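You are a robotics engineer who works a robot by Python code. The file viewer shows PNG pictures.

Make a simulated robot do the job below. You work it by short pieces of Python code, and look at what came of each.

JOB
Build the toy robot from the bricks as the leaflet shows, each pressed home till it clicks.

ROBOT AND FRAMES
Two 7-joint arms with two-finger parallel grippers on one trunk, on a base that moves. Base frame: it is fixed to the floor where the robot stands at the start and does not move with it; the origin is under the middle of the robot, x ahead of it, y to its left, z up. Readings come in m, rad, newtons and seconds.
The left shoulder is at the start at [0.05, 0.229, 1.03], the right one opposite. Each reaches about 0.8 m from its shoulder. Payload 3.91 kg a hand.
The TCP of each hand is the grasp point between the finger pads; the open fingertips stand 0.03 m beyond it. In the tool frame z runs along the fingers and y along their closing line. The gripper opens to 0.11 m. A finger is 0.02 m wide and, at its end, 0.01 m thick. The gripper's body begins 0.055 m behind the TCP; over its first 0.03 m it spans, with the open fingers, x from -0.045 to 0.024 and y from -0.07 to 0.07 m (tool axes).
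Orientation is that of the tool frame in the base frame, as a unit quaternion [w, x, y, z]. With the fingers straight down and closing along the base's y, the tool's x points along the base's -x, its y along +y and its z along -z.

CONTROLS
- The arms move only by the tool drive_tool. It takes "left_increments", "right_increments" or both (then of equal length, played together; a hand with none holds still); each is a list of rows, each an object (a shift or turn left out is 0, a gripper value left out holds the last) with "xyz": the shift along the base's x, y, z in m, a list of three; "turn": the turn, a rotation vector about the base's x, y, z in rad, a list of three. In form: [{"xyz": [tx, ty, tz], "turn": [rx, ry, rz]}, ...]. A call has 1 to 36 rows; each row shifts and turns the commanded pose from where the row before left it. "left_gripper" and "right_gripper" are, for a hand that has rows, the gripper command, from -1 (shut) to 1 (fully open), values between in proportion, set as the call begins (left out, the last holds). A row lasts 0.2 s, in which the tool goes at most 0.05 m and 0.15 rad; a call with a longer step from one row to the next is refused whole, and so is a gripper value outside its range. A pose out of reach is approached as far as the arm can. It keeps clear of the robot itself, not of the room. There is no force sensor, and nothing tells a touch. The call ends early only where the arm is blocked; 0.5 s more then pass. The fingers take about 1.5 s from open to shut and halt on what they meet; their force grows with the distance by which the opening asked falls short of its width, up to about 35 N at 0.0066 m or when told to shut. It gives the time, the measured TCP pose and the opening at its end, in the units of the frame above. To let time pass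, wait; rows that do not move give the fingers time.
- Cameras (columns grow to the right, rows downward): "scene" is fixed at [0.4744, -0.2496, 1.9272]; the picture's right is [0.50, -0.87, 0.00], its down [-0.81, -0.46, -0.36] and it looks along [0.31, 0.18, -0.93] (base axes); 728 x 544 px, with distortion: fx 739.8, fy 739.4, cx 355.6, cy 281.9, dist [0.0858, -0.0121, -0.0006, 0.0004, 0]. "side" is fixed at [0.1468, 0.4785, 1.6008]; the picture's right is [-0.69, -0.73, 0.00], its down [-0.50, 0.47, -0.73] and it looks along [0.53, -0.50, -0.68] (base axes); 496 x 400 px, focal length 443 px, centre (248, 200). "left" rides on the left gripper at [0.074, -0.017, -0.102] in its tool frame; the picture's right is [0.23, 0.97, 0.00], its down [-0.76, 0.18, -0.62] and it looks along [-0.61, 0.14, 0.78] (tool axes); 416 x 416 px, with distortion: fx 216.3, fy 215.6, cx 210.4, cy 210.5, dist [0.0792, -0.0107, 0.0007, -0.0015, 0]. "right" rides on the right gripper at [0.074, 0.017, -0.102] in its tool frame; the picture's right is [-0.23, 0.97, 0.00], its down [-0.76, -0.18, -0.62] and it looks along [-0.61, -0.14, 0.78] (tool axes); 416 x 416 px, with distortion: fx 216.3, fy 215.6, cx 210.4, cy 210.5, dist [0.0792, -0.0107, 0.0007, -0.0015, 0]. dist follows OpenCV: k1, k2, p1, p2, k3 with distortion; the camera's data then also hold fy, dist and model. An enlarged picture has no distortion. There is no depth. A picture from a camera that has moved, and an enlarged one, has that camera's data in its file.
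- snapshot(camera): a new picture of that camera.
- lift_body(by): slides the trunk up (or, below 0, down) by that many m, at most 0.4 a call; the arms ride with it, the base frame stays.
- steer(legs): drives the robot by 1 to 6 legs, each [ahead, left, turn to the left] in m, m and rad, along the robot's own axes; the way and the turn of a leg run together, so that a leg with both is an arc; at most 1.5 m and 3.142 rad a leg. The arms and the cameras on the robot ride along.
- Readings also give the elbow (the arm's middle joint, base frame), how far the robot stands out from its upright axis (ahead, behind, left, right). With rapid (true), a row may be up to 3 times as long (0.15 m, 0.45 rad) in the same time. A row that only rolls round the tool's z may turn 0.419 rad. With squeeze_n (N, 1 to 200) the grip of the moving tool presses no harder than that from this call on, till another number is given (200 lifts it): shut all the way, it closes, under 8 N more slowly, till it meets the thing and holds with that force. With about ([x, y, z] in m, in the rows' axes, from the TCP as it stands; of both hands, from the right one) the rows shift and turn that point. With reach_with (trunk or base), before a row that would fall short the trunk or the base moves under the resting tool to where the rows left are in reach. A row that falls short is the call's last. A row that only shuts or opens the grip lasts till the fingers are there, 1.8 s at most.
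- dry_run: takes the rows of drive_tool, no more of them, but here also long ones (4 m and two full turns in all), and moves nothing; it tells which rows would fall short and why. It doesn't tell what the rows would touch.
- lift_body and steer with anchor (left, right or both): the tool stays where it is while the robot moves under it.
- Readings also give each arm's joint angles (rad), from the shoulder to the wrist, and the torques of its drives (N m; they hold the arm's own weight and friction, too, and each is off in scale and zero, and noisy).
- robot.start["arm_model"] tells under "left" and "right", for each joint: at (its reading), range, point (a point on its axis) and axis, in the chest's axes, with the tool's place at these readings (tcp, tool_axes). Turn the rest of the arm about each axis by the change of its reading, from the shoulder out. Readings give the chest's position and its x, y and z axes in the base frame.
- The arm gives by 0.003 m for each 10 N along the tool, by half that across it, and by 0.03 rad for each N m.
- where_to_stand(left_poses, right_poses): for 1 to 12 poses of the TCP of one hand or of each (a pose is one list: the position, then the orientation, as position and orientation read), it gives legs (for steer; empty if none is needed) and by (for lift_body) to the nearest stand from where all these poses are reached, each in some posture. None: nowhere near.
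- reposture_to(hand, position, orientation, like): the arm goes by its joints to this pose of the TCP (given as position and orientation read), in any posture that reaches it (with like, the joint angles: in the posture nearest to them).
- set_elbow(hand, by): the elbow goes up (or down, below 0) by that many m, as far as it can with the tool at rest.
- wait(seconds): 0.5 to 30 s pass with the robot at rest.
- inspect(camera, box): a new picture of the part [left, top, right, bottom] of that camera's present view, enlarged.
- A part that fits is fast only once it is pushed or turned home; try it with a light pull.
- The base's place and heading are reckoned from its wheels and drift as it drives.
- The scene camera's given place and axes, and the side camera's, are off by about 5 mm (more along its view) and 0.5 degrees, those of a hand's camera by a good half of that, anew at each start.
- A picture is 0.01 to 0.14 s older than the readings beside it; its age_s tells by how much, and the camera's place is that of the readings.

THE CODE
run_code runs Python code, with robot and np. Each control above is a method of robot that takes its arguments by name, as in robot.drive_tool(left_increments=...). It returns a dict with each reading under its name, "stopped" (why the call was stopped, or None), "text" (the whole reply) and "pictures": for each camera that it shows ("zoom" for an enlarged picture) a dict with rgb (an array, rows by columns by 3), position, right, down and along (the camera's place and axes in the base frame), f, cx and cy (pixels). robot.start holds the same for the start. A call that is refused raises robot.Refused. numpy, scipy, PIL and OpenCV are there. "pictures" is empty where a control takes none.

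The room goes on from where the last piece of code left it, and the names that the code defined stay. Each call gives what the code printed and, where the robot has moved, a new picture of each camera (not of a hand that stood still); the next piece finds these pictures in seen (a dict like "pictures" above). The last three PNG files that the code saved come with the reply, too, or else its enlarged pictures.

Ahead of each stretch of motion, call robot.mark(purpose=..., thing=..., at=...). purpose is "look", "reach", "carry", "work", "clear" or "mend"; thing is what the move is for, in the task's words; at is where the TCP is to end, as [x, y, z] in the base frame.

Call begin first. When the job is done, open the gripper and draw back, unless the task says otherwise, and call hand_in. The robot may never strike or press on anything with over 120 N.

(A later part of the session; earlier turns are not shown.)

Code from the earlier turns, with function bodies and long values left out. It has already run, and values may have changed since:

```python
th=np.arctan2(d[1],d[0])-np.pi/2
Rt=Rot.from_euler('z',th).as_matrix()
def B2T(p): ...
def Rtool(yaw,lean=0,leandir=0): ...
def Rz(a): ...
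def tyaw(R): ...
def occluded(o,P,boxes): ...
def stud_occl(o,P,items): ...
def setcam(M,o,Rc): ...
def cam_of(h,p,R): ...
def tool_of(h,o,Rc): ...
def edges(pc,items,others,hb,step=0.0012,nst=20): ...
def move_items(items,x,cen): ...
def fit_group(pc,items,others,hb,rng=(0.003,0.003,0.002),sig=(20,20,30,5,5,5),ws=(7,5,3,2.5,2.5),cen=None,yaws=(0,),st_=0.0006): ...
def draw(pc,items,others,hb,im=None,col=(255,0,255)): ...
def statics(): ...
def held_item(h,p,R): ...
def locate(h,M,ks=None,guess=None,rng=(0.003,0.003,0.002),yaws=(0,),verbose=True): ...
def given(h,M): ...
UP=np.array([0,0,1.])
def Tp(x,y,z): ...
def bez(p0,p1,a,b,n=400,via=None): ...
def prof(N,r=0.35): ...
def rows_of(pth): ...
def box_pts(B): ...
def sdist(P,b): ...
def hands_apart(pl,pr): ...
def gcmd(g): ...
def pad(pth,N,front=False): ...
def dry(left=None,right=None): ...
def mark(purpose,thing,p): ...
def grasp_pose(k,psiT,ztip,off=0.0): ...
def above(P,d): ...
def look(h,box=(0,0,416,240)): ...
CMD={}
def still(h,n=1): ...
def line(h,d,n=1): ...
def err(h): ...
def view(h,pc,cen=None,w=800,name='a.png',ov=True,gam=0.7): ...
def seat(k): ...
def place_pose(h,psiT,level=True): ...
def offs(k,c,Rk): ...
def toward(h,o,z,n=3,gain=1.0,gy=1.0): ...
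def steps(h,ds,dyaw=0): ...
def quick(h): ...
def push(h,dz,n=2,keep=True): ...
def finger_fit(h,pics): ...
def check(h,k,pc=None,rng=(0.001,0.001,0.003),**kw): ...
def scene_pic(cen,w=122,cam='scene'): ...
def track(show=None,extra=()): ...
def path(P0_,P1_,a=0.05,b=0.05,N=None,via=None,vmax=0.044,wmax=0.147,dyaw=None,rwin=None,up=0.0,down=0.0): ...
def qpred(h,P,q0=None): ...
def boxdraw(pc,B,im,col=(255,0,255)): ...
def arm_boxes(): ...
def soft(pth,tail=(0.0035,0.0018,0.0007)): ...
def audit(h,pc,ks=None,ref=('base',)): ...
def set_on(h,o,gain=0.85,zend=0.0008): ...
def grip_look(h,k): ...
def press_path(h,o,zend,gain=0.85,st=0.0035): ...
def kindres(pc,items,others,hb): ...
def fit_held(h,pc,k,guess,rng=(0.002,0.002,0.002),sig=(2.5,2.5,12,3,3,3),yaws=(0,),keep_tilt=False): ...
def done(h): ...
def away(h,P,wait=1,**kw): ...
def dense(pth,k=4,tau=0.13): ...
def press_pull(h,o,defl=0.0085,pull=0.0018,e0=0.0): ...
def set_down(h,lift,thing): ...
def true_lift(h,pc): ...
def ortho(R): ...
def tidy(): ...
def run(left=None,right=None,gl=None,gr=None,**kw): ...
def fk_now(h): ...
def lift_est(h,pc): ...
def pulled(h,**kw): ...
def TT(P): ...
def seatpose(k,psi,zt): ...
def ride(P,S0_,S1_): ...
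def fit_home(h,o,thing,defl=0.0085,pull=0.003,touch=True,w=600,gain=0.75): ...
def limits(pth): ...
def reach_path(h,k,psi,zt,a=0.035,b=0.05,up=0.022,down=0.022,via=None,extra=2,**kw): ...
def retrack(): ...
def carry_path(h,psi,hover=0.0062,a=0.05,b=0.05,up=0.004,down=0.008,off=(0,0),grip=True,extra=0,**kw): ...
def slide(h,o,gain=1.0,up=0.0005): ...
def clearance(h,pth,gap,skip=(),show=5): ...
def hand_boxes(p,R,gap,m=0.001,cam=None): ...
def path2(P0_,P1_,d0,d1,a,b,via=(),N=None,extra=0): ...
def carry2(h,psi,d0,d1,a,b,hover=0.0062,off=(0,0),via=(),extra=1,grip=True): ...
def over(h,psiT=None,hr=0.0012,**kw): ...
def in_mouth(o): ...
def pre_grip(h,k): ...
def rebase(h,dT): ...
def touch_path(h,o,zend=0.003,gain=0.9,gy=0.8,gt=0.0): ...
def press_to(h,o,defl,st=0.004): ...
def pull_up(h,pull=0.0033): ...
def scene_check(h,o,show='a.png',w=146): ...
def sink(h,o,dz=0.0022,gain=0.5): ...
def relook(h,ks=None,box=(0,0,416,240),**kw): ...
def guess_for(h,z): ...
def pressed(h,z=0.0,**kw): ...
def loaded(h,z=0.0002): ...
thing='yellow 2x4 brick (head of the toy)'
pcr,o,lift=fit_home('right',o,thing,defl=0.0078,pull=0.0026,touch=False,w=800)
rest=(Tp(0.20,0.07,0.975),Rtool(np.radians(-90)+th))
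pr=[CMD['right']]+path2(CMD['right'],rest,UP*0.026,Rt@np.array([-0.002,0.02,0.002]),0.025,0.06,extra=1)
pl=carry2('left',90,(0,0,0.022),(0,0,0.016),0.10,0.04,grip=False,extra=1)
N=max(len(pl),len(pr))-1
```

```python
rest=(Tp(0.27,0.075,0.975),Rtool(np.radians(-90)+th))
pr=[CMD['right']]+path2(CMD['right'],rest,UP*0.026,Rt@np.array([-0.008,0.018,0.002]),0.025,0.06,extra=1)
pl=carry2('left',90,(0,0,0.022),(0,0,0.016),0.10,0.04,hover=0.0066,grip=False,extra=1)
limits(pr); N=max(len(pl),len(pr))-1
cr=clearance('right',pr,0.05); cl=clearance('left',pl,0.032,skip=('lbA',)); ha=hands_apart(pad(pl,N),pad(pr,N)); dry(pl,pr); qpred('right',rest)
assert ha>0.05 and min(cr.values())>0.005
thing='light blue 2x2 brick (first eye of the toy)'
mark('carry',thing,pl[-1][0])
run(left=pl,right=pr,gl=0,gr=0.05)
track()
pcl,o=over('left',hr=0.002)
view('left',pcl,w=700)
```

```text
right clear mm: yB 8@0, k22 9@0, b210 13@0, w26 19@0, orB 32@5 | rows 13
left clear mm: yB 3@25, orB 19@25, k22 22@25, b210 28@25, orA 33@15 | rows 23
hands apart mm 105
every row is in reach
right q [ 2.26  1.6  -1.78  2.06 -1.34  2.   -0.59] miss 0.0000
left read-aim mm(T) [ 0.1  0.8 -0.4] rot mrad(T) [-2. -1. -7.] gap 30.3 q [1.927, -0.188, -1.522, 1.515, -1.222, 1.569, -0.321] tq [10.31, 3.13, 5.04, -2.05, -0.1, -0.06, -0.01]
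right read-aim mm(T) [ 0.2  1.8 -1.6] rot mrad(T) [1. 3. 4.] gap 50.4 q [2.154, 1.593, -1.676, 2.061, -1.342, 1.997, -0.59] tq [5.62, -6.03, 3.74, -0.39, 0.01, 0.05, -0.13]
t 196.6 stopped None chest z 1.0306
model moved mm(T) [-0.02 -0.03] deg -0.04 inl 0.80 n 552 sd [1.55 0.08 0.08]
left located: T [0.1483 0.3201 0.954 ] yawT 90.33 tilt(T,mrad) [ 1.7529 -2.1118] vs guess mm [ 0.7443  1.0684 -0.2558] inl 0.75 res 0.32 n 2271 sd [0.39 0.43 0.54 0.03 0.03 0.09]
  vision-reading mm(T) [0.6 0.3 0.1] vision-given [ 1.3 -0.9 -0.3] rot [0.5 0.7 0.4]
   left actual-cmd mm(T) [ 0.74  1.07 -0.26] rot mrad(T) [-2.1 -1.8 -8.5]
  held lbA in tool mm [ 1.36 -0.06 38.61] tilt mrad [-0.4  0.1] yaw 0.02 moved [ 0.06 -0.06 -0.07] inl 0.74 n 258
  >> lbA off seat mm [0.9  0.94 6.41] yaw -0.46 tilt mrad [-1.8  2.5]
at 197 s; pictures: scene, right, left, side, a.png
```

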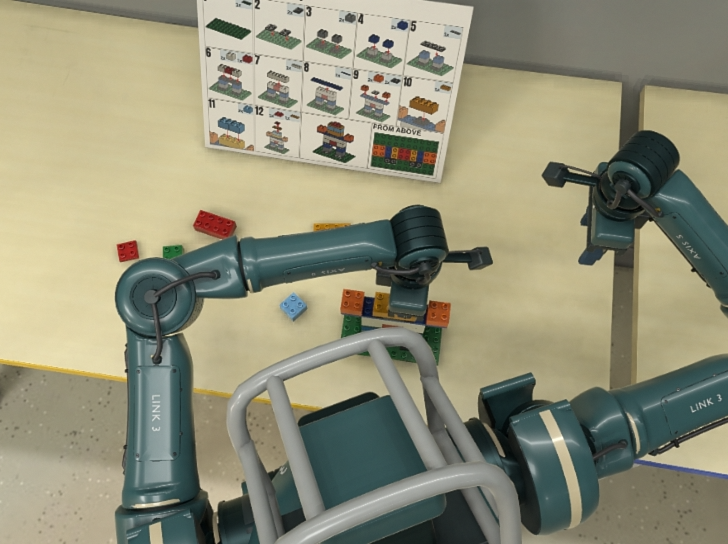

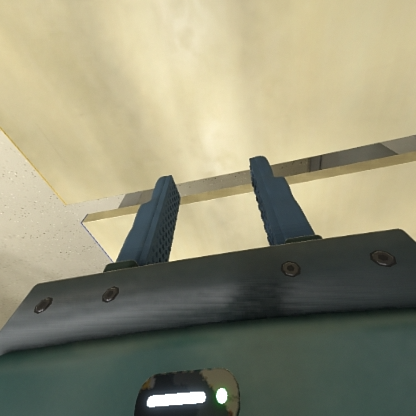

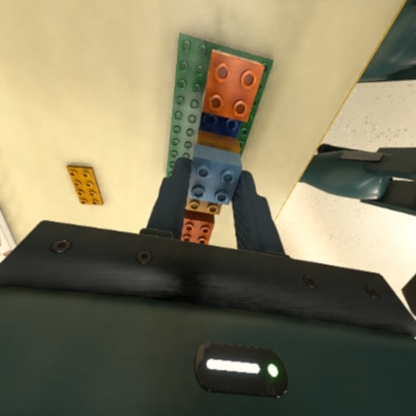

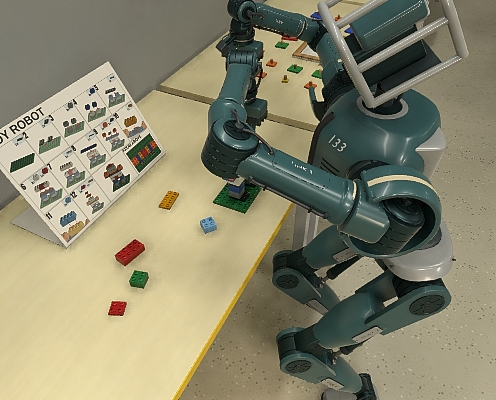

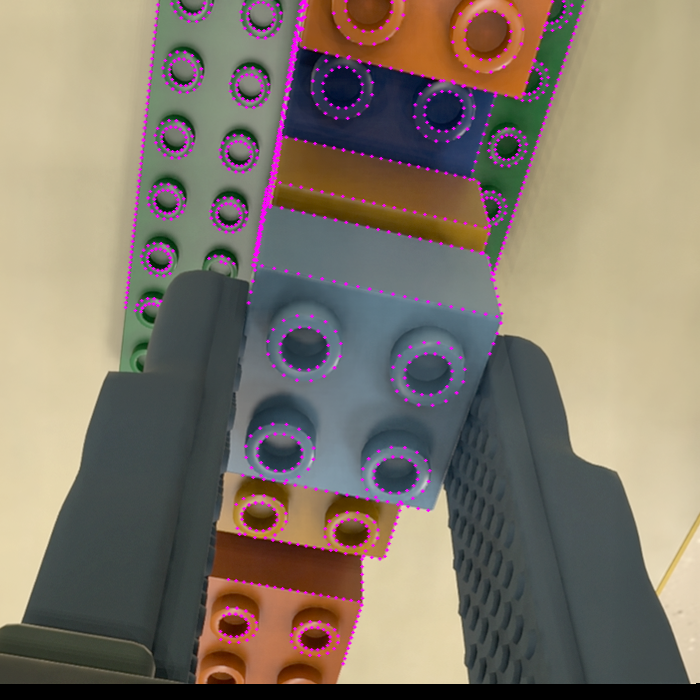

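```python
def scaled(o,gx,gy_):
    dT=o[0]@Rt; dT=dT*np.array([gx,gy_,1]); return (Rt@dT,o[1])
print((o[0]@Rt*1e3).round(2))
mark('work',thing,place_pose('left',90)[0])
run(left=touch_path('left',scaled(o,0.7,0.85),zend=0.0037,gain=1.0,gy=0.8))
pcl,o=pressed('left',0.0038)
print(o,in_mouth(o))
view('left',pcl,w=700)
```

```text
[0.89 0.96 6.41]
left read-aim mm(T) [ 0.4  1.6 -1.3] rot mrad(T) [ -0. -10.  -4.] gap 30.3 q [1.929, -0.188, -1.527, 1.527, -1.229, 1.559, -0.302] tq [10.2, 3.25, 5.15, -2.03, -0.14, -0.16, -0.03]
t 197.5 stopped None chest z 1.0306
left located: T [0.1471 0.319  0.9515] yawT 90.85 tilt(T,mrad) [10.0165 -0.2866] vs guess mm [-0.5645 -0.294   0.1132] inl 0.74 res 0.33 n 2275 sd [0.4  0.43 0.54 0.03 0.03 0.09]
  vision-reading mm(T) [-0.2 -0.8  1.2] vision-given [ 1.4 -0.8  0. ] rot [0.6 1.2 1.9]
   left actual-cmd mm(T) [ 0.18  0.77 -0.04] rot mrad(T) [ -0.3 -10.   -6. ]
  held lbA in tool mm [ 1.36 -0.05 38.62] tilt mrad [-0.4 -0. ] yaw 0.03 moved [-0.    0.01  0.01] inl 0.75 n 258
  >> lbA off seat mm [ 0.02 -0.08  3.91] yaw 0.04 tilt mrad [-10.    0.8]
(array([ 0.    , -0.0001,  0.0039]), np.float64(0.0006458892919884995)) True
at 197 s; pictures: scene, side, a.png
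```

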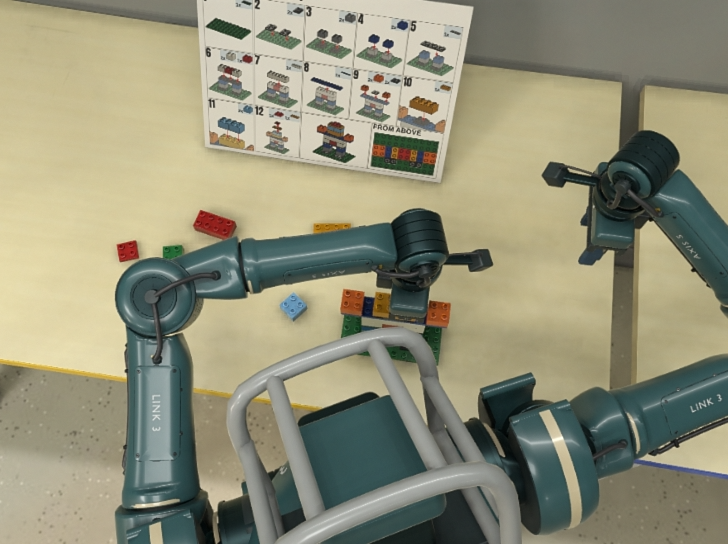

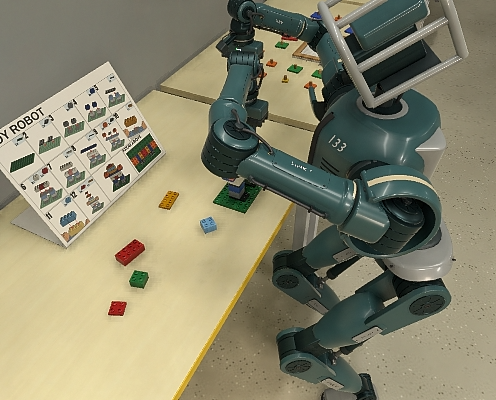

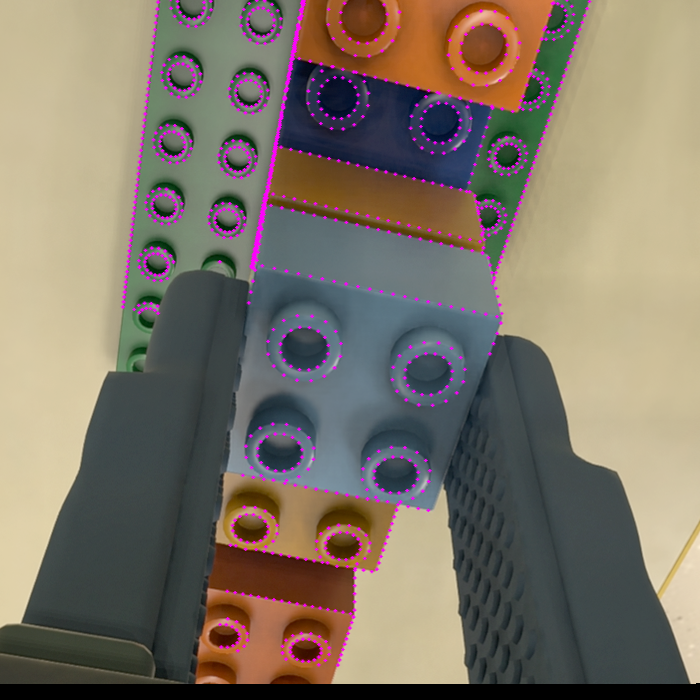

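```python
press_to('left',o,0.0062,st=0.0035)
pcl,o=loaded('left')
view('left',pcl,w=700)
```

```text
left read-aim mm(T) [-0.9  1.7  6.1] rot mrad(T) [-1. -8. -4.] gap 30.3 q [1.932, -0.188, -1.546, 1.529, -1.22, 1.538, -0.307] tq [5.98, 0.34, 1.33, -0.9, -0.02, -0.26, -0.05]
t 198.5 stopped None chest z 1.0315
left located: T [0.1471 0.3191 0.9477] yawT 90.86 tilt(T,mrad) [10.8898 -2.337 ] vs guess mm [-0.0475  0.1129 -0.1197] inl 0.73 res 0.34 n 2225 sd [0.4  0.43 0.56 0.03 0.03 0.09]
  vision-reading mm(T) [ 1.  -0.8  0.2] vision-given [1.7 0.1 0.2] rot [2.3 1.  0.8]
   left actual-cmd mm(T) [0.13 0.89 6.28] rot mrad(T) [ -2.3 -10.9  -5.7]
  held lbA in tool mm [ 1.42 -0.05 38.52] tilt mrad [-0.5 -0. ] yaw 0.07 moved [ 0.06 -0.   -0.1 ] inl 0.72 n 258
  >> lbA off seat mm [ 0.01 -0.1   0.18] yaw 0.02 tilt mrad [-10.8   2.9]
at 199 s; pictures: scene, left, side, a.png
```

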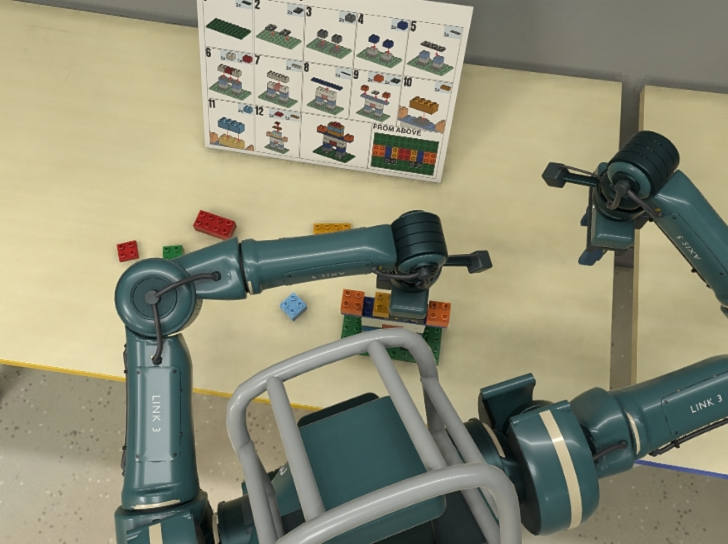

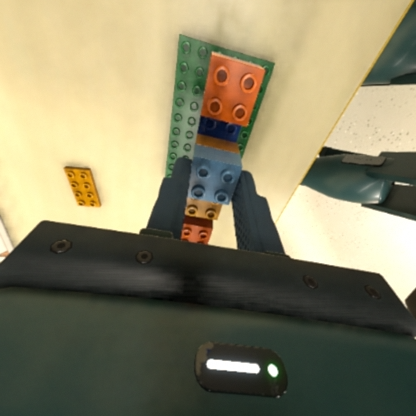

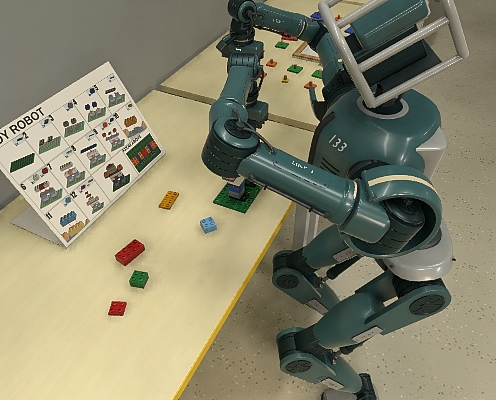

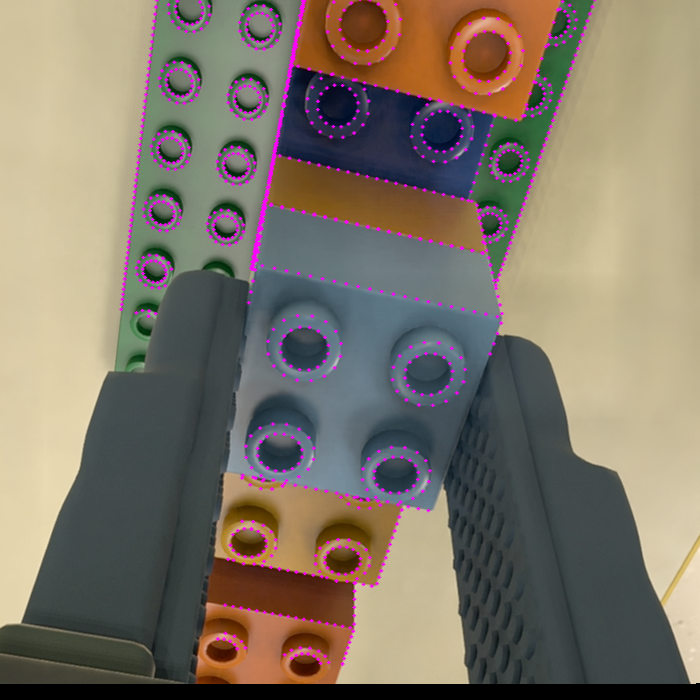

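```python
pcl,o,lift=pull_up('left',0.003)
print(o,lift)
view('left',pcl,w=600)
```

```text
left read-aim mm(T) [ 0.9  1.7 -0.8] rot mrad(T) [-4. -5. -4.] gap 30.3 q [1.936, -0.188, -1.539, 1.524, -1.213, 1.545, -0.311] tq [11.47, 2.78, 5.51, -2.38, -0.09, 0.05, -0.02]
t 199.3 stopped None chest z 1.0308
left located: T [0.1473 0.3191 0.9476] yawT 90.85 tilt(T,mrad) [ 5.1639 -3.3803] vs guess mm [ 0.1816  0.0682 -0.08  ] inl 0.71 res 0.35 n 2222 sd [0.41 0.44 0.57 0.03 0.03 0.09]
  vision-reading mm(T) [-0.6 -0.8 -2.3] vision-given [ 1.8 -0.9 -2. ] rot [ 0.6 -0.2 -0.6]
   left actual-cmd mm(T) [ 0.31  0.96 -3.06] rot mrad(T) [-3.4 -5.2 -5.9]
  held lbA in tool mm [ 1.31 -0.03 38.68] tilt mrad [-0.4 -0.1] yaw 0.03 moved [-0.11  0.02  0.16] inl 0.73 n 258
  >> lbA off seat mm [-0.05  0.03 -0.04] yaw 0.04 tilt mrad [-5.1  3.9]
  commanded lift 3.1
  lifted by reading/camera/joints mm 3.5 2.2 3.1
(array([-0.0001,  0.    , -0.    ]), np.float64(0.000721251270056178)) 0.002909481045113719
at 199 s; pictures: scene, side, a.png
```

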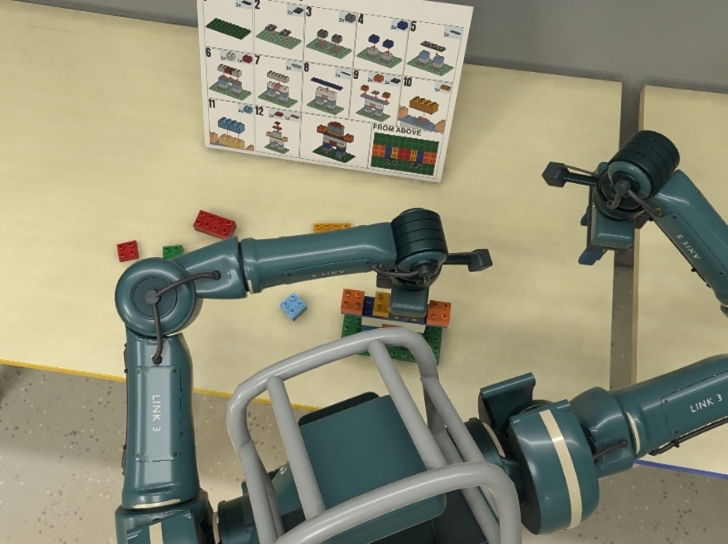

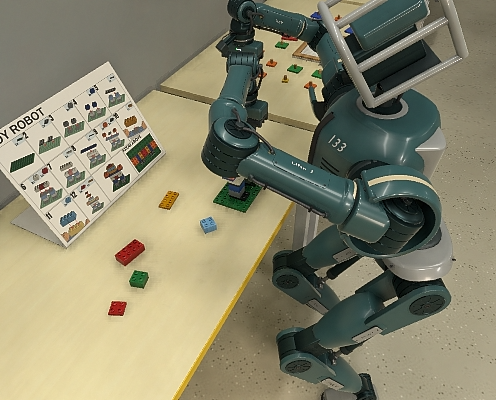

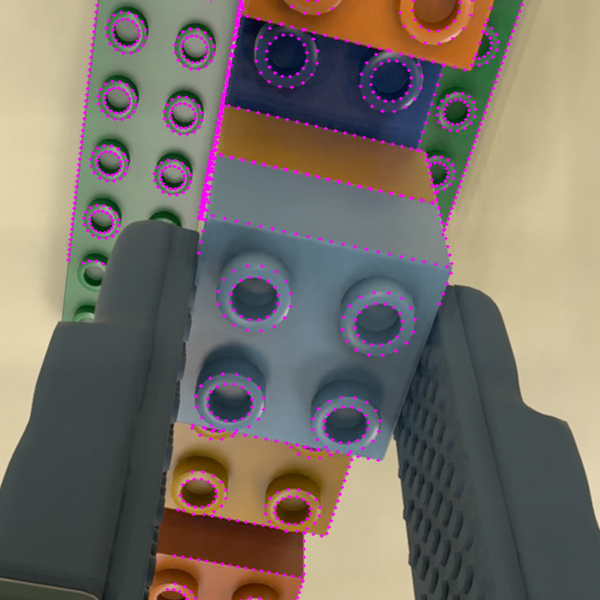

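```python
set_down('left',0.0029,thing); done('left'); track()
for psi in (53,143):
    gp=grasp_pose('lbB',psi,0.0085,off=0.002)
    print(psi,B2T(gp[0]),np.degrees(tyaw(gp[1])-th)); qpred('left',gp)
    pl=[CMD['left']]+soft(path2(CMD['left'],gp,UP*0.026,UP*0.06,0.03,0.12,extra=1),(0.003,0.001))
    limits(pl); clearance('left',pl,0.05,show=7); clearance('left',[gp,gp],0.05,show=7); dry(pl,None)
```

```text
left read-aim mm(T) [-0.3  1.7 -1.2] rot mrad(T) [-3. -7. -4.] gap 30.3 q [1.932, -0.188, -1.545, 1.524, -1.218, 1.541, -0.311] tq [11.52, 1.79, 5.62, -2.18, -0.05, 0.03, 0.03]
t 199.7 stopped None chest z 1.031
model moved mm(T) [1.41 0.05] deg 0.05 inl 0.77 n 516 sd [1.7  0.09 0.09]
53 [0.1584 0.4954 0.8195] 53.06201881786056
left q [ 1.67  0.28 -1.75  1.78 -1.51  1.4  -1.2 ] miss 0.0000
left clear mm: orA 4@17, lbA 7@0, yB 9@0, lbB 9@12, b210 24@17, k22 25@0, orB 27@0 | rows 14
left clear mm: orA 4@0, lbB 9@0, b210 24@0, yB 36@0, w26 42@0, base 50@0, whiteA 57@0 | rows 1
every row is in reach
143 [0.1612 0.4958 0.8195] 143.06201881786058
left q [ 1.79  0.25 -1.88  1.77 -1.41  1.28  0.35] miss 0.0000
left clear mm: lbA 7@0, yB 9@0, lbB 9@14, orA 19@13, b210 19@14, k22 25@0, orB 27@0 | rows 17
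left clear mm: lbB 9@0, orA 19@0, b210 19@0, base 45@0, w26 51@0, whiteA 53@0, k26 60@0 | rows 1
every row is in reach
at 200 s; pictures: scene, side, 2470_zoom.png
```

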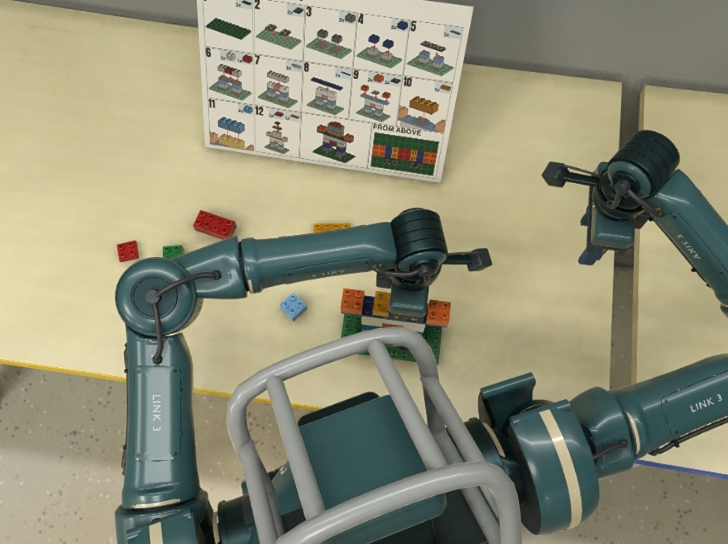

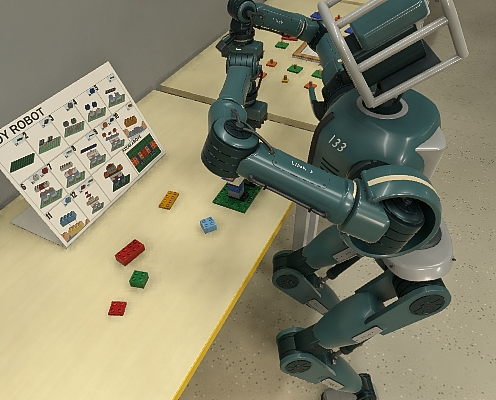

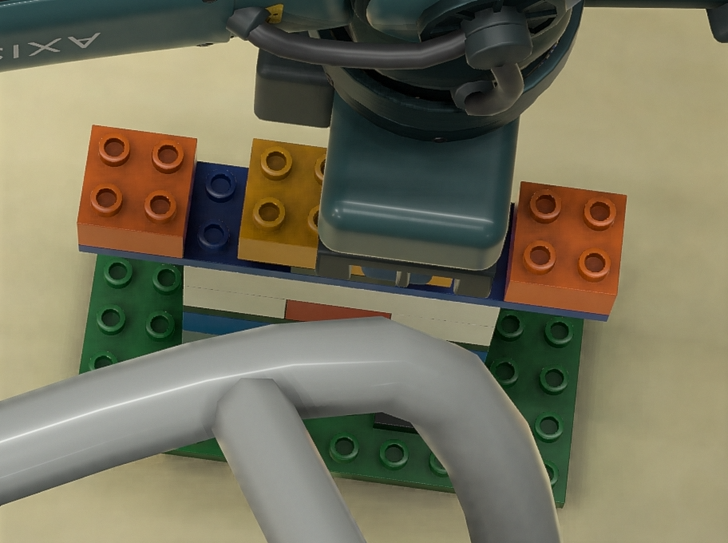

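```python
gp=grasp_pose('lbB',143,0.0085,off=0.002)
pl=[CMD['left']]+soft(path2(CMD['left'],gp,UP*0.026,UP*0.05,0.03,0.11,extra=0),(0.003,0.001))
limits(pl); cl=clearance('left',pl,0.05,show=7); dry(pl,None)
for a in pl: print((B2T(a[0])*1e3).round(0), round(np.degrees(tyaw(a[1])-th)))
assert cl['orA']>0.015
mark('reach','second light blue 2x2 brick',gp[0])
run(left=pl,gl=0.05)
track()
pcl=pre_grip('left','lbB')
```

```text
left clear mm: lbA 7@0, yB 9@0, lbB 9@14, orA 16@9, b210 19@14, k22 25@0, orB 27@0 | rows 16
every row is in reach
[147. 318. 948.] 91
[147. 318. 948.] 91
[147. 318. 950.] 91
[147. 318. 960.] 91
[147. 321. 980.] 91
[149. 348. 985.] 97
[152. 380. 982.] 105
[154. 412. 972.] 113
[157. 441. 958.] 121
[159. 467. 938.] 129
[160. 486. 911.] 137
[161. 495. 880.] 143
[161. 496. 852.] 143
[161. 496. 832.] 143
[161. 496. 824.] 143
[161. 496. 820.] 143
[161. 496. 820.] 143
left read-aim mm(T) [-0.5  0.4  0. ] rot mrad(T) [ 3. -4. -5.] gap 50.6 q [1.763, 0.255, -1.852, 1.768, -1.435, 1.312, 0.351] tq [12.52, 0.5, 5.21, -0.99, -0.08, -0.01, -0.02]
t 203.6 stopped None chest z 1.0311
model moved mm(T) [-0.72 -0.1 ] deg -0.02 inl 0.81 n 1270 sd [1.17 0.06 0.05]
  held lbB in tool mm [-3.09  0.91 39.12] tilt mrad [-1.4  0.4] yaw -0.39 moved [-1.09  0.91  0.62] inl 0.75 n 300
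at 204 s; pictures: scene, left, side, a.png
```

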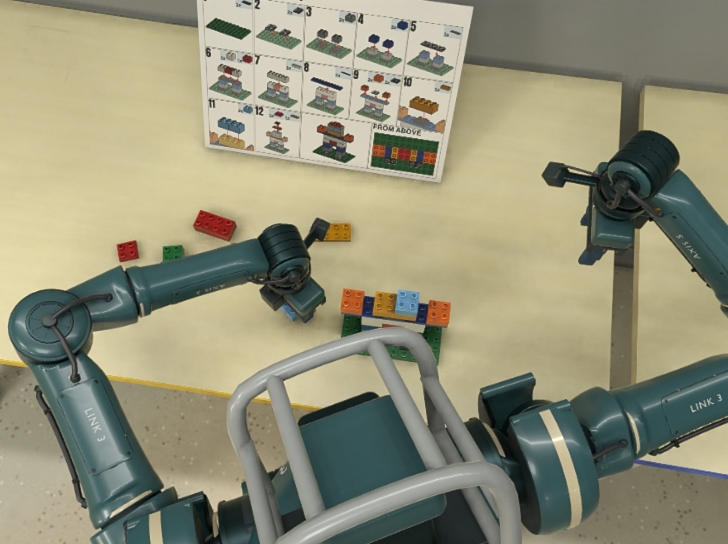

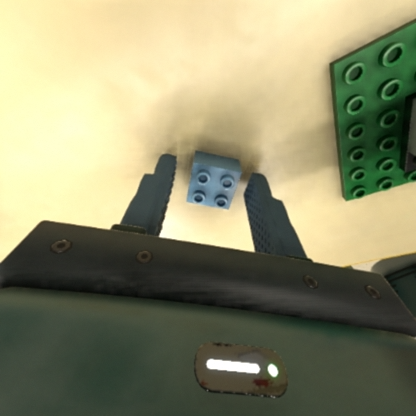

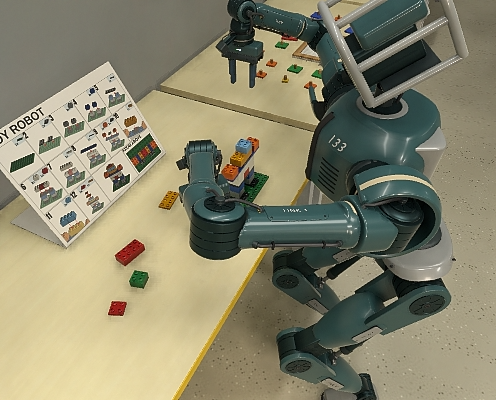

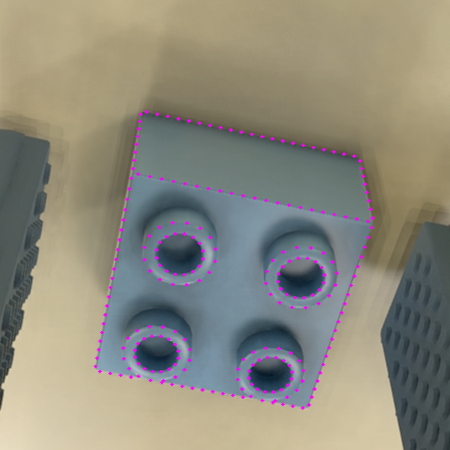

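```python
pl=carry2('left',90,(0,0,0.045),(0,0.0045,0.024),0.12,0.03,hover=0.0066,off=(-0.0006,0.0003),extra=0)
cl=clearance('left',pl,0.032,skip=('lbB',),show=7); dry(pl,None)
for a in pl: print((B2T(a[0])*1e3).round(1), round(np.degrees(tyaw(a[1])-th)))
print((B2T(place_pose('left',90)[0])*1e3).round(1))
```

```text
left clear mm: lbA 1@20, yB 3@21, orA 19@21, b210 19@4, k22 22@21, w26 35@21, orB 50@22 | rows 19
every row is in reach
[161.2 495.8 819.5] 143
[161.2 495.8 819.5] 143
[161.2 495.8 819.5] 143
[161.2 495.8 819.5] 143
[161.2 495.8 821.7] 143
[161.2 495.8 831.3] 143
[161.2 495.8 849.6] 143
[161.2 495.4 875.3] 143
[160.6 490.  904.4] 136
[159.4 477.5 931.8] 128
[157.5 458.5 955.1] 120
[155.1 434.4 973. ] 112
[152.4 406.9 985.1] 104
[149.6 377.9 990.2] 96
[147.4 353.8 983.6] 91
[147.3 349.  966.2] 91
[147.3 346.8 960.7] 91
[147.3 346.8 957.2] 91
[147.3 346.8 955.4] 91
[147.3 346.8 954.7] 91
[147.9 346.5 948.1]
at 204 s; pictures: scene, side
```

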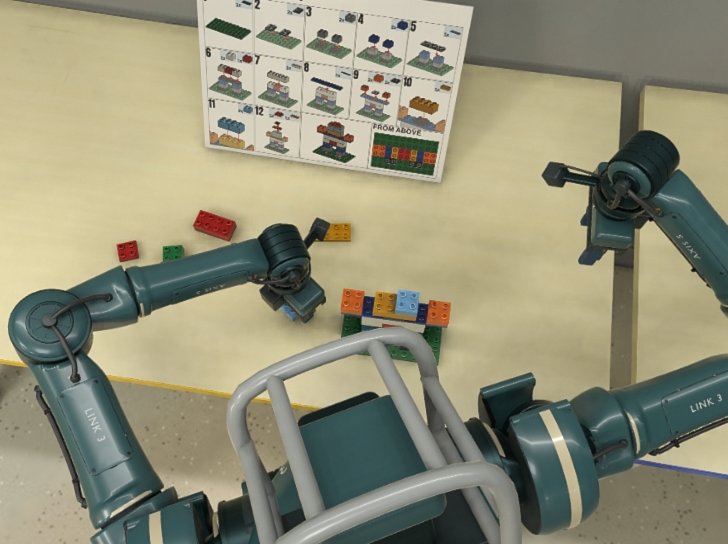

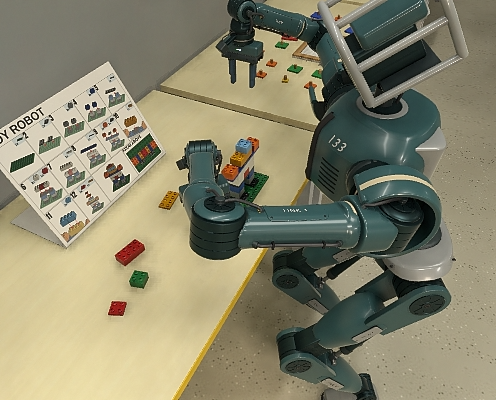

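```python
thing='light blue 2x2 brick (second eye of the toy)'
mark('carry',thing,pl[-1][0])
run(left=pl,gl=0)
pcl,o=over('left',hr=0.002)
view('left',pcl,w=700)
```

```text
left read-aim mm(T) [-2.4  1.7  0.5] rot mrad(T) [-1. -6. -3.] gap 30.2 q [1.929, -0.103, -1.536, 1.583, -1.22, 1.559, -0.337] tq [11.05, 2.52, 4.81, -2.37, -0.06, -0.03, -0.12]
t 208.1 stopped None chest z 1.0319
left located: T [0.1476 0.3475 0.9552] yawT 90.65 tilt(T,mrad) [ 4.3354 -3.2478] vs guess mm [0.3654 0.628  0.4987] inl 0.69 res 0.31 n 2510 sd [0.37 0.36 0.47 0.02 0.03 0.1 ]
  vision-reading mm(T) [ 2.7 -1.1  0. ] vision-given [ 1.9 -0.8 -0.9] rot [-1.   0.   1.1]
   left actual-cmd mm(T) [0.37 0.63 0.5 ] rot mrad(T) [-3.2 -4.3 -2.7]
  held lbB in tool mm [-2.8  -0.12 39.15] tilt mrad [0.  0.1] yaw -0.05 moved [ 0.29 -0.12  0.03] inl 0.74 n 223
  >> lbB off seat mm [0.08 0.51 7.06] yaw -0.11 tilt mrad [-4.4  3.3]
at 208 s; pictures: scene, left, side, a.png
```

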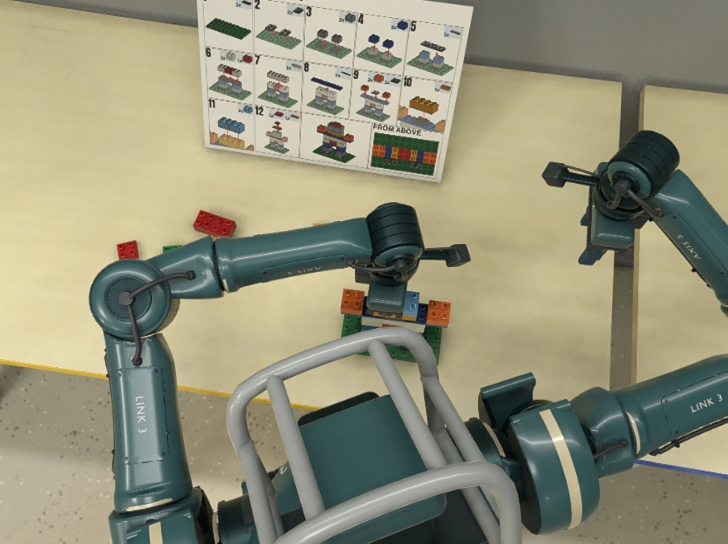

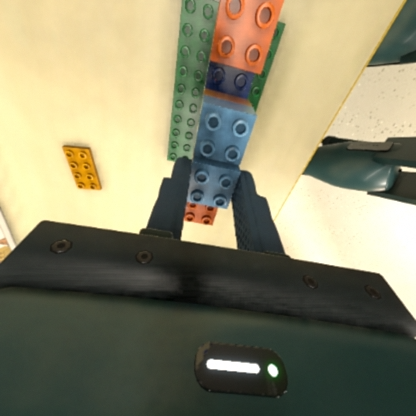

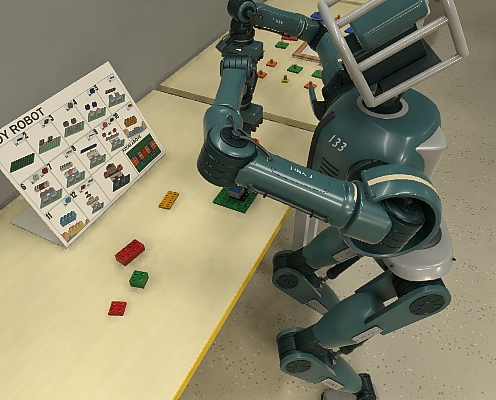

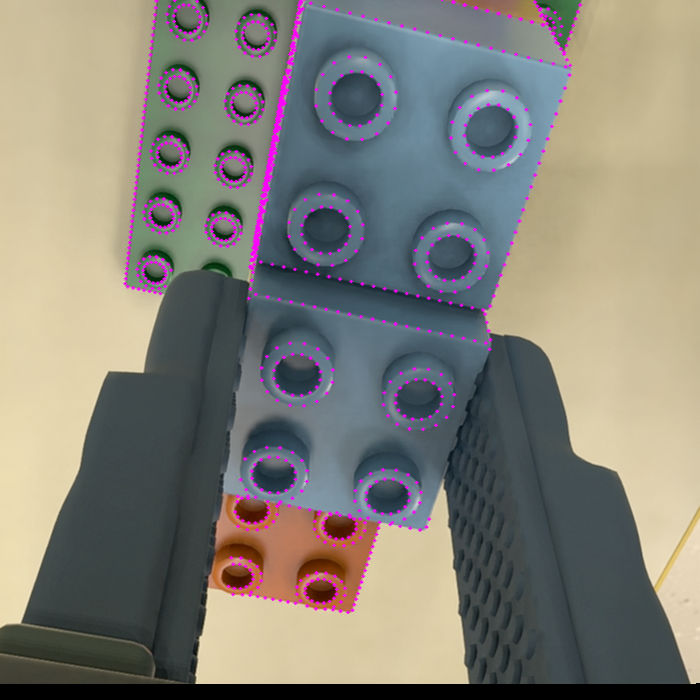

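```python
mark('work',thing,place_pose('left',90)[0])
run(left=touch_path('left',scaled(o,0.5,0.8),zend=0.0037,gain=1.0,gy=0.7))
pcl,o=pressed('left',0.0038)
print(o,in_mouth(o))
view('left',pcl,w=700)
```

```text
left read-aim mm(T) [-1.8  2.8  0.1] rot mrad(T) [-3. -7. -4.] gap 30.2 q [1.923, -0.103, -1.541, 1.585, -1.223, 1.553, -0.337] tq [10.23, 2.58, 4.64, -1.92, -0.07, -0.12, -0.03]
t 209.0 stopped None chest z 1.032
left located: T [0.1479 0.3476 0.9524] yawT 90.67 tilt(T,mrad) [ 4.7371 -3.8807] vs guess mm [0.2622 0.5799 0.4612] inl 0.69 res 0.33 n 2516 sd [0.37 0.35 0.47 0.02 0.03 0.09]
  vision-reading mm(T) [ 2.4 -1.6  0.9] vision-given [ 1.3 -0.4 -1. ] rot [-0.7  1.   0.2]
   left actual-cmd mm(T) [0.63 1.21 1.05] rot mrad(T) [-3.9 -4.7 -3.7]
  held lbB in tool mm [-2.85 -0.09 39.23] tilt mrad [-0.  0.] yaw 0.03 moved [-0.05  0.03  0.09] inl 0.73 n 222
  >> lbB off seat mm [0.29 0.7  4.16] yaw -0.17 tilt mrad [-4.7  4. ]
(array([0.    , 0.0008, 0.0042]), np.float64(-0.002901954369903037)) False
at 209 s; pictures: scene, side, a.png
```

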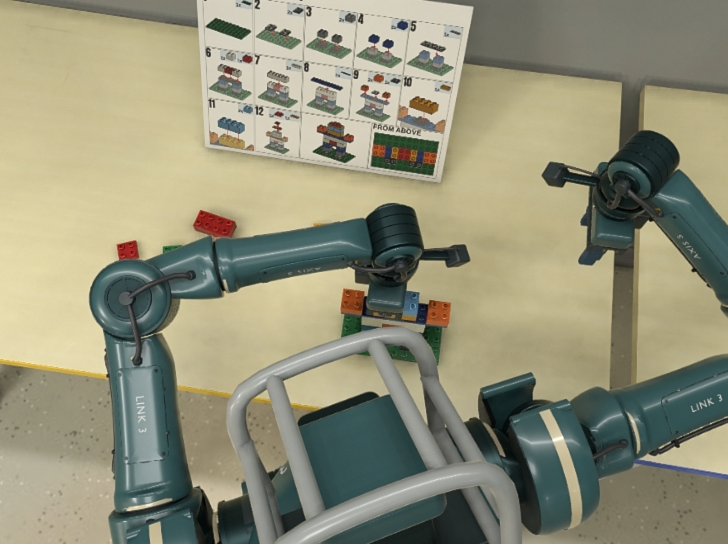

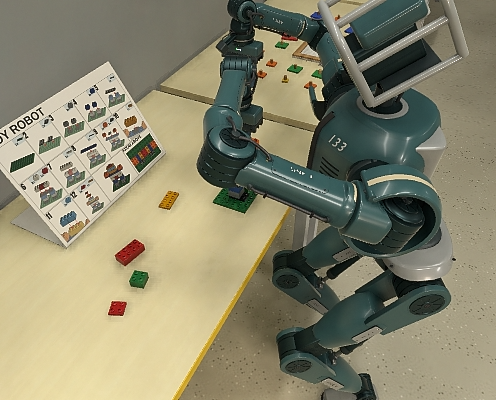

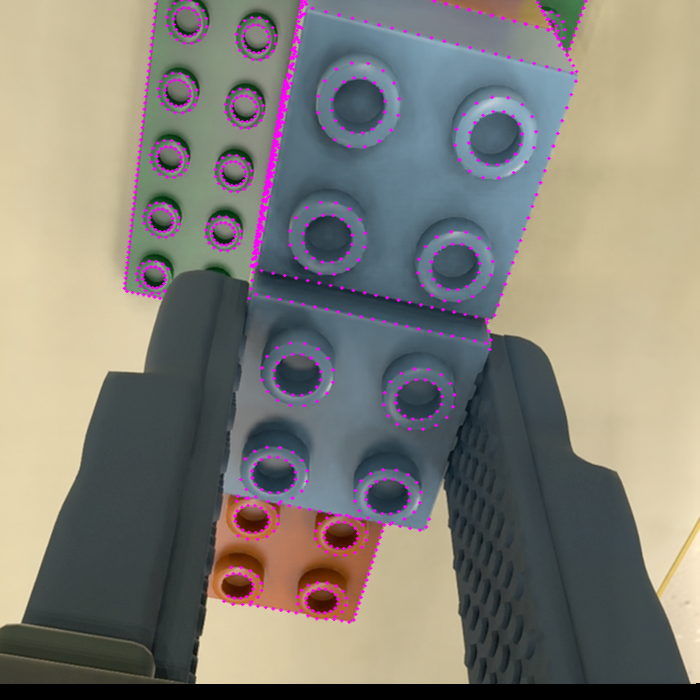

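```python
d=Rt@np.array([-0.00022,-0.00075,0.0003])
run(left=steps('left',[tuple(d),(0,0,-0.0003)],dyaw=0.002))
pcl,o=pressed('left',0.0038)
print(o,in_mouth(o))
view('left',pcl,w=700)
```

```text
left read-aim mm(T) [-1.6  0.6  0.4] rot mrad(T) [-1. -6. -6.] gap 30.2 q [1.923, -0.106, -1.541, 1.585, -1.223, 1.553, -0.333] tq [11.39, 1.65, 5.13, -1.96, -0.02, -0.13, -0.05]
t 209.5 stopped None chest z 1.0319
left located: T [0.1477 0.3468 0.9522] yawT 90.58 tilt(T,mrad) [ 3.6372 -3.1204] vs guess mm [ 0.0223 -0.0912  0.1523] inl 0.69 res 0.33 n 2528 sd [0.36 0.35 0.47 0.02 0.03 0.09]
  vision-reading mm(T) [2.2 0.6 0.4] vision-given [ 2.2  0.5 -0.5] rot [ 0.  -0.2  1. ]
   left actual-cmd mm(T) [0.65 1.12 0.83] rot mrad(T) [-3.1 -3.6 -7.1]
  held lbB in tool mm [-2.82 -0.1  39.18] tilt mrad [0. 0.] yaw 0.05 moved [ 0.03 -0.01 -0.06] inl 0.75 n 221
  >> lbB off seat mm [ 0.05 -0.14  4.  ] yaw -0.27 tilt mrad [-3.6  3.1]
(array([ 0.0001, -0.0001,  0.004 ]), np.float64(-0.004679824193490889)) True
at 210 s; pictures: scene, side, a.png
```

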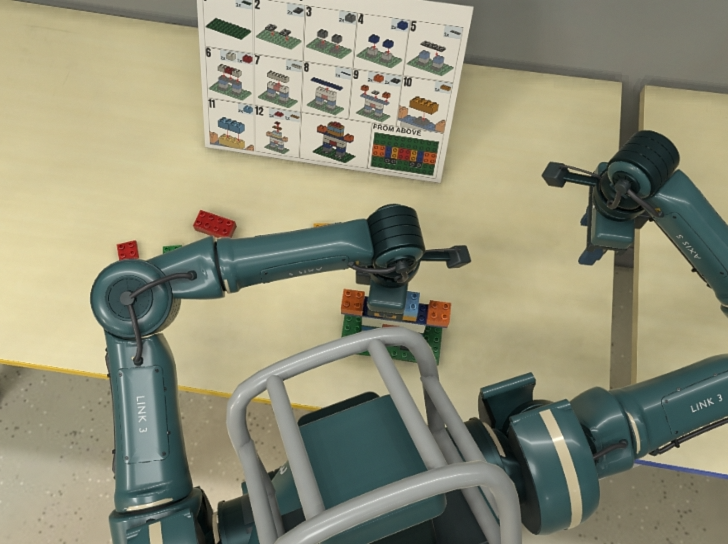

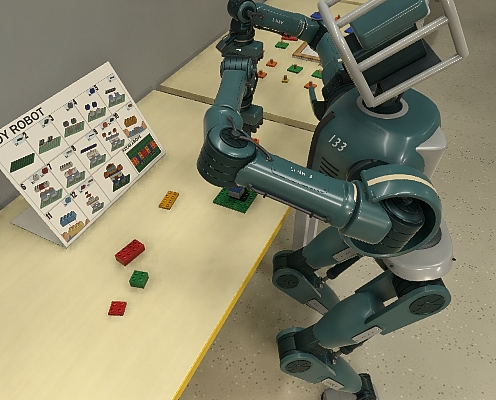

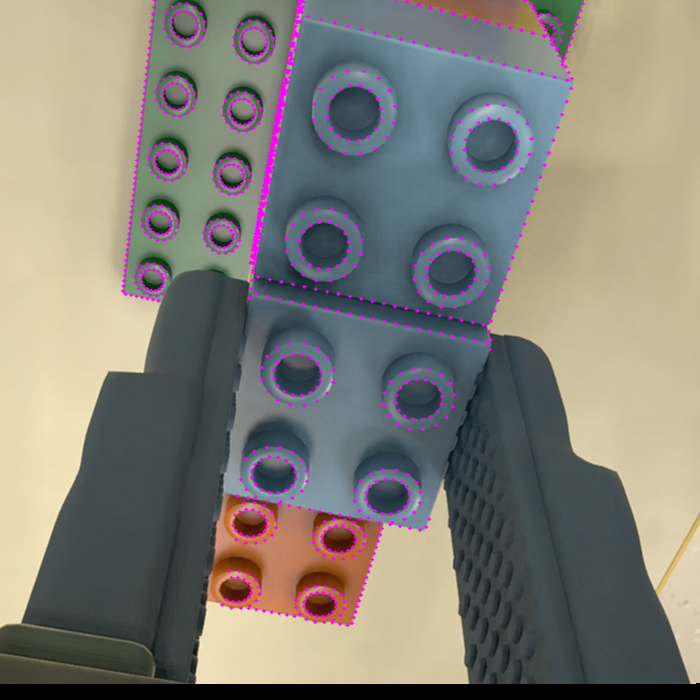

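```python
press_to('left',o,0.0058,st=0.0032)
pcl,o=loaded('left')
view('left',pcl,w=700)
```

```text
left read-aim mm(T) [-1.2  1.5  5. ] rot mrad(T) [-1. -8. -6.] gap 30.2 q [1.918, -0.108, -1.548, 1.588, -1.23, 1.546, -0.33] tq [7.24, 0.81, 2.51, -0.9, -0.08, -0.42, -0.03]
t 210.5 stopped None chest z 1.032
left located: T [0.1477 0.3468 0.9482] yawT 90.65 tilt(T,mrad) [ 6.1099 -2.9078] vs guess mm [-0.0188 -0.0078 -0.2084] inl 0.69 res 0.32 n 2511 sd [0.37 0.35 0.46 0.02 0.03 0.08]
  vision-reading mm(T) [ 1.9 -0.4  0.8] vision-given [ 3.1 -0.7  0.7] rot [-0.7 -0.4  1.4]
   left actual-cmd mm(T) [0.63 1.11 5.78] rot mrad(T) [-2.9 -6.1 -6.1]
  held lbB in tool mm [-2.97 -0.07 39.38] tilt mrad [ 0.1 -0.1] yaw 0.04 moved [-0.15  0.03  0.2 ] inl 0.77 n 220
  >> lbB off seat mm [ 0.1   0.01 -0.22] yaw -0.20 tilt mrad [-6.   2.9]
at 211 s; pictures: scene, left, side, a.png
```

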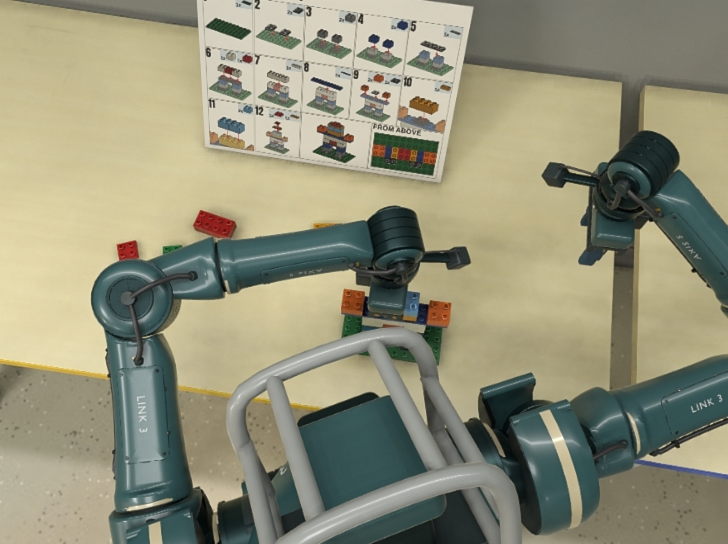

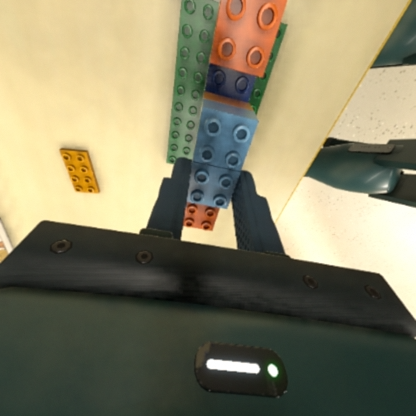

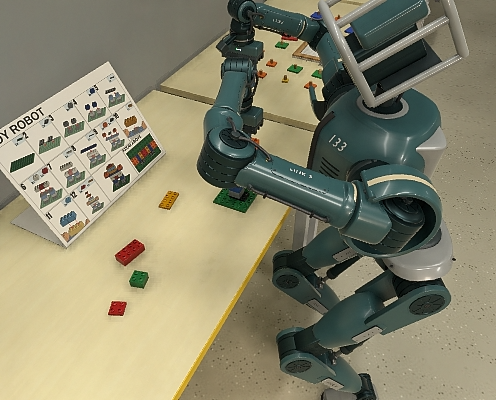

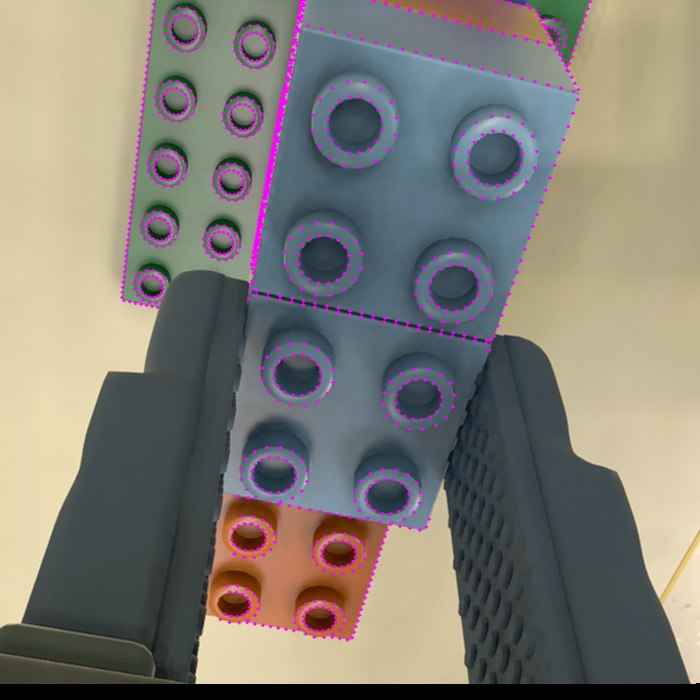

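```python
pcl,o,lift=pull_up('left',0.0027)
print(o,lift)
view('left',pcl,w=600)
```

```text
left read-aim mm(T) [-1.1  1.9 -0.3] rot mrad(T) [-2. -4. -5.] gap 30.2 q [1.922, -0.106, -1.541, 1.583, -1.225, 1.555, -0.335] tq [11.88, 1.75, 5.54, -2.32, -0.05, 0.04, 0.0]
t 211.4 stopped None chest z 1.0318
left located: T [0.1477 0.3468 0.9482] yawT 90.66 tilt(T,mrad) [ 5.3054 -2.838 ] vs guess mm [ 0.0311 -0.0054 -0.382 ] inl 0.68 res 0.31 n 2511 sd [0.37 0.35 0.46 0.02 0.03 0.08]
  vision-reading mm(T) [ 1.8 -0.8 -2.4] vision-given [ 0.9 -0.2 -4.1] rot [0.4 0.1 1.3]
   left actual-cmd mm(T) [ 0.66  1.1  -2.67] rot mrad(T) [-2.8 -5.3 -5.8]
  held lbB in tool mm [-2.95 -0.07 39.36] tilt mrad [ 0.1 -0. ] yaw 0.03 moved [ 0.02 -0.   -0.02] inl 0.76 n 220
  >> lbB off seat mm [ 0.1  -0.01 -0.17] yaw -0.17 tilt mrad [-5.2  2.8]
  commanded lift 2.7
  lifted by reading/camera/joints mm 3.6 4.3 3.5
(array([ 0.0001,  0.    , -0.0002]), np.float64(-0.0029720137702126115)) 0.0038049369213605613
at 211 s; pictures: scene, left, side, a.png
```

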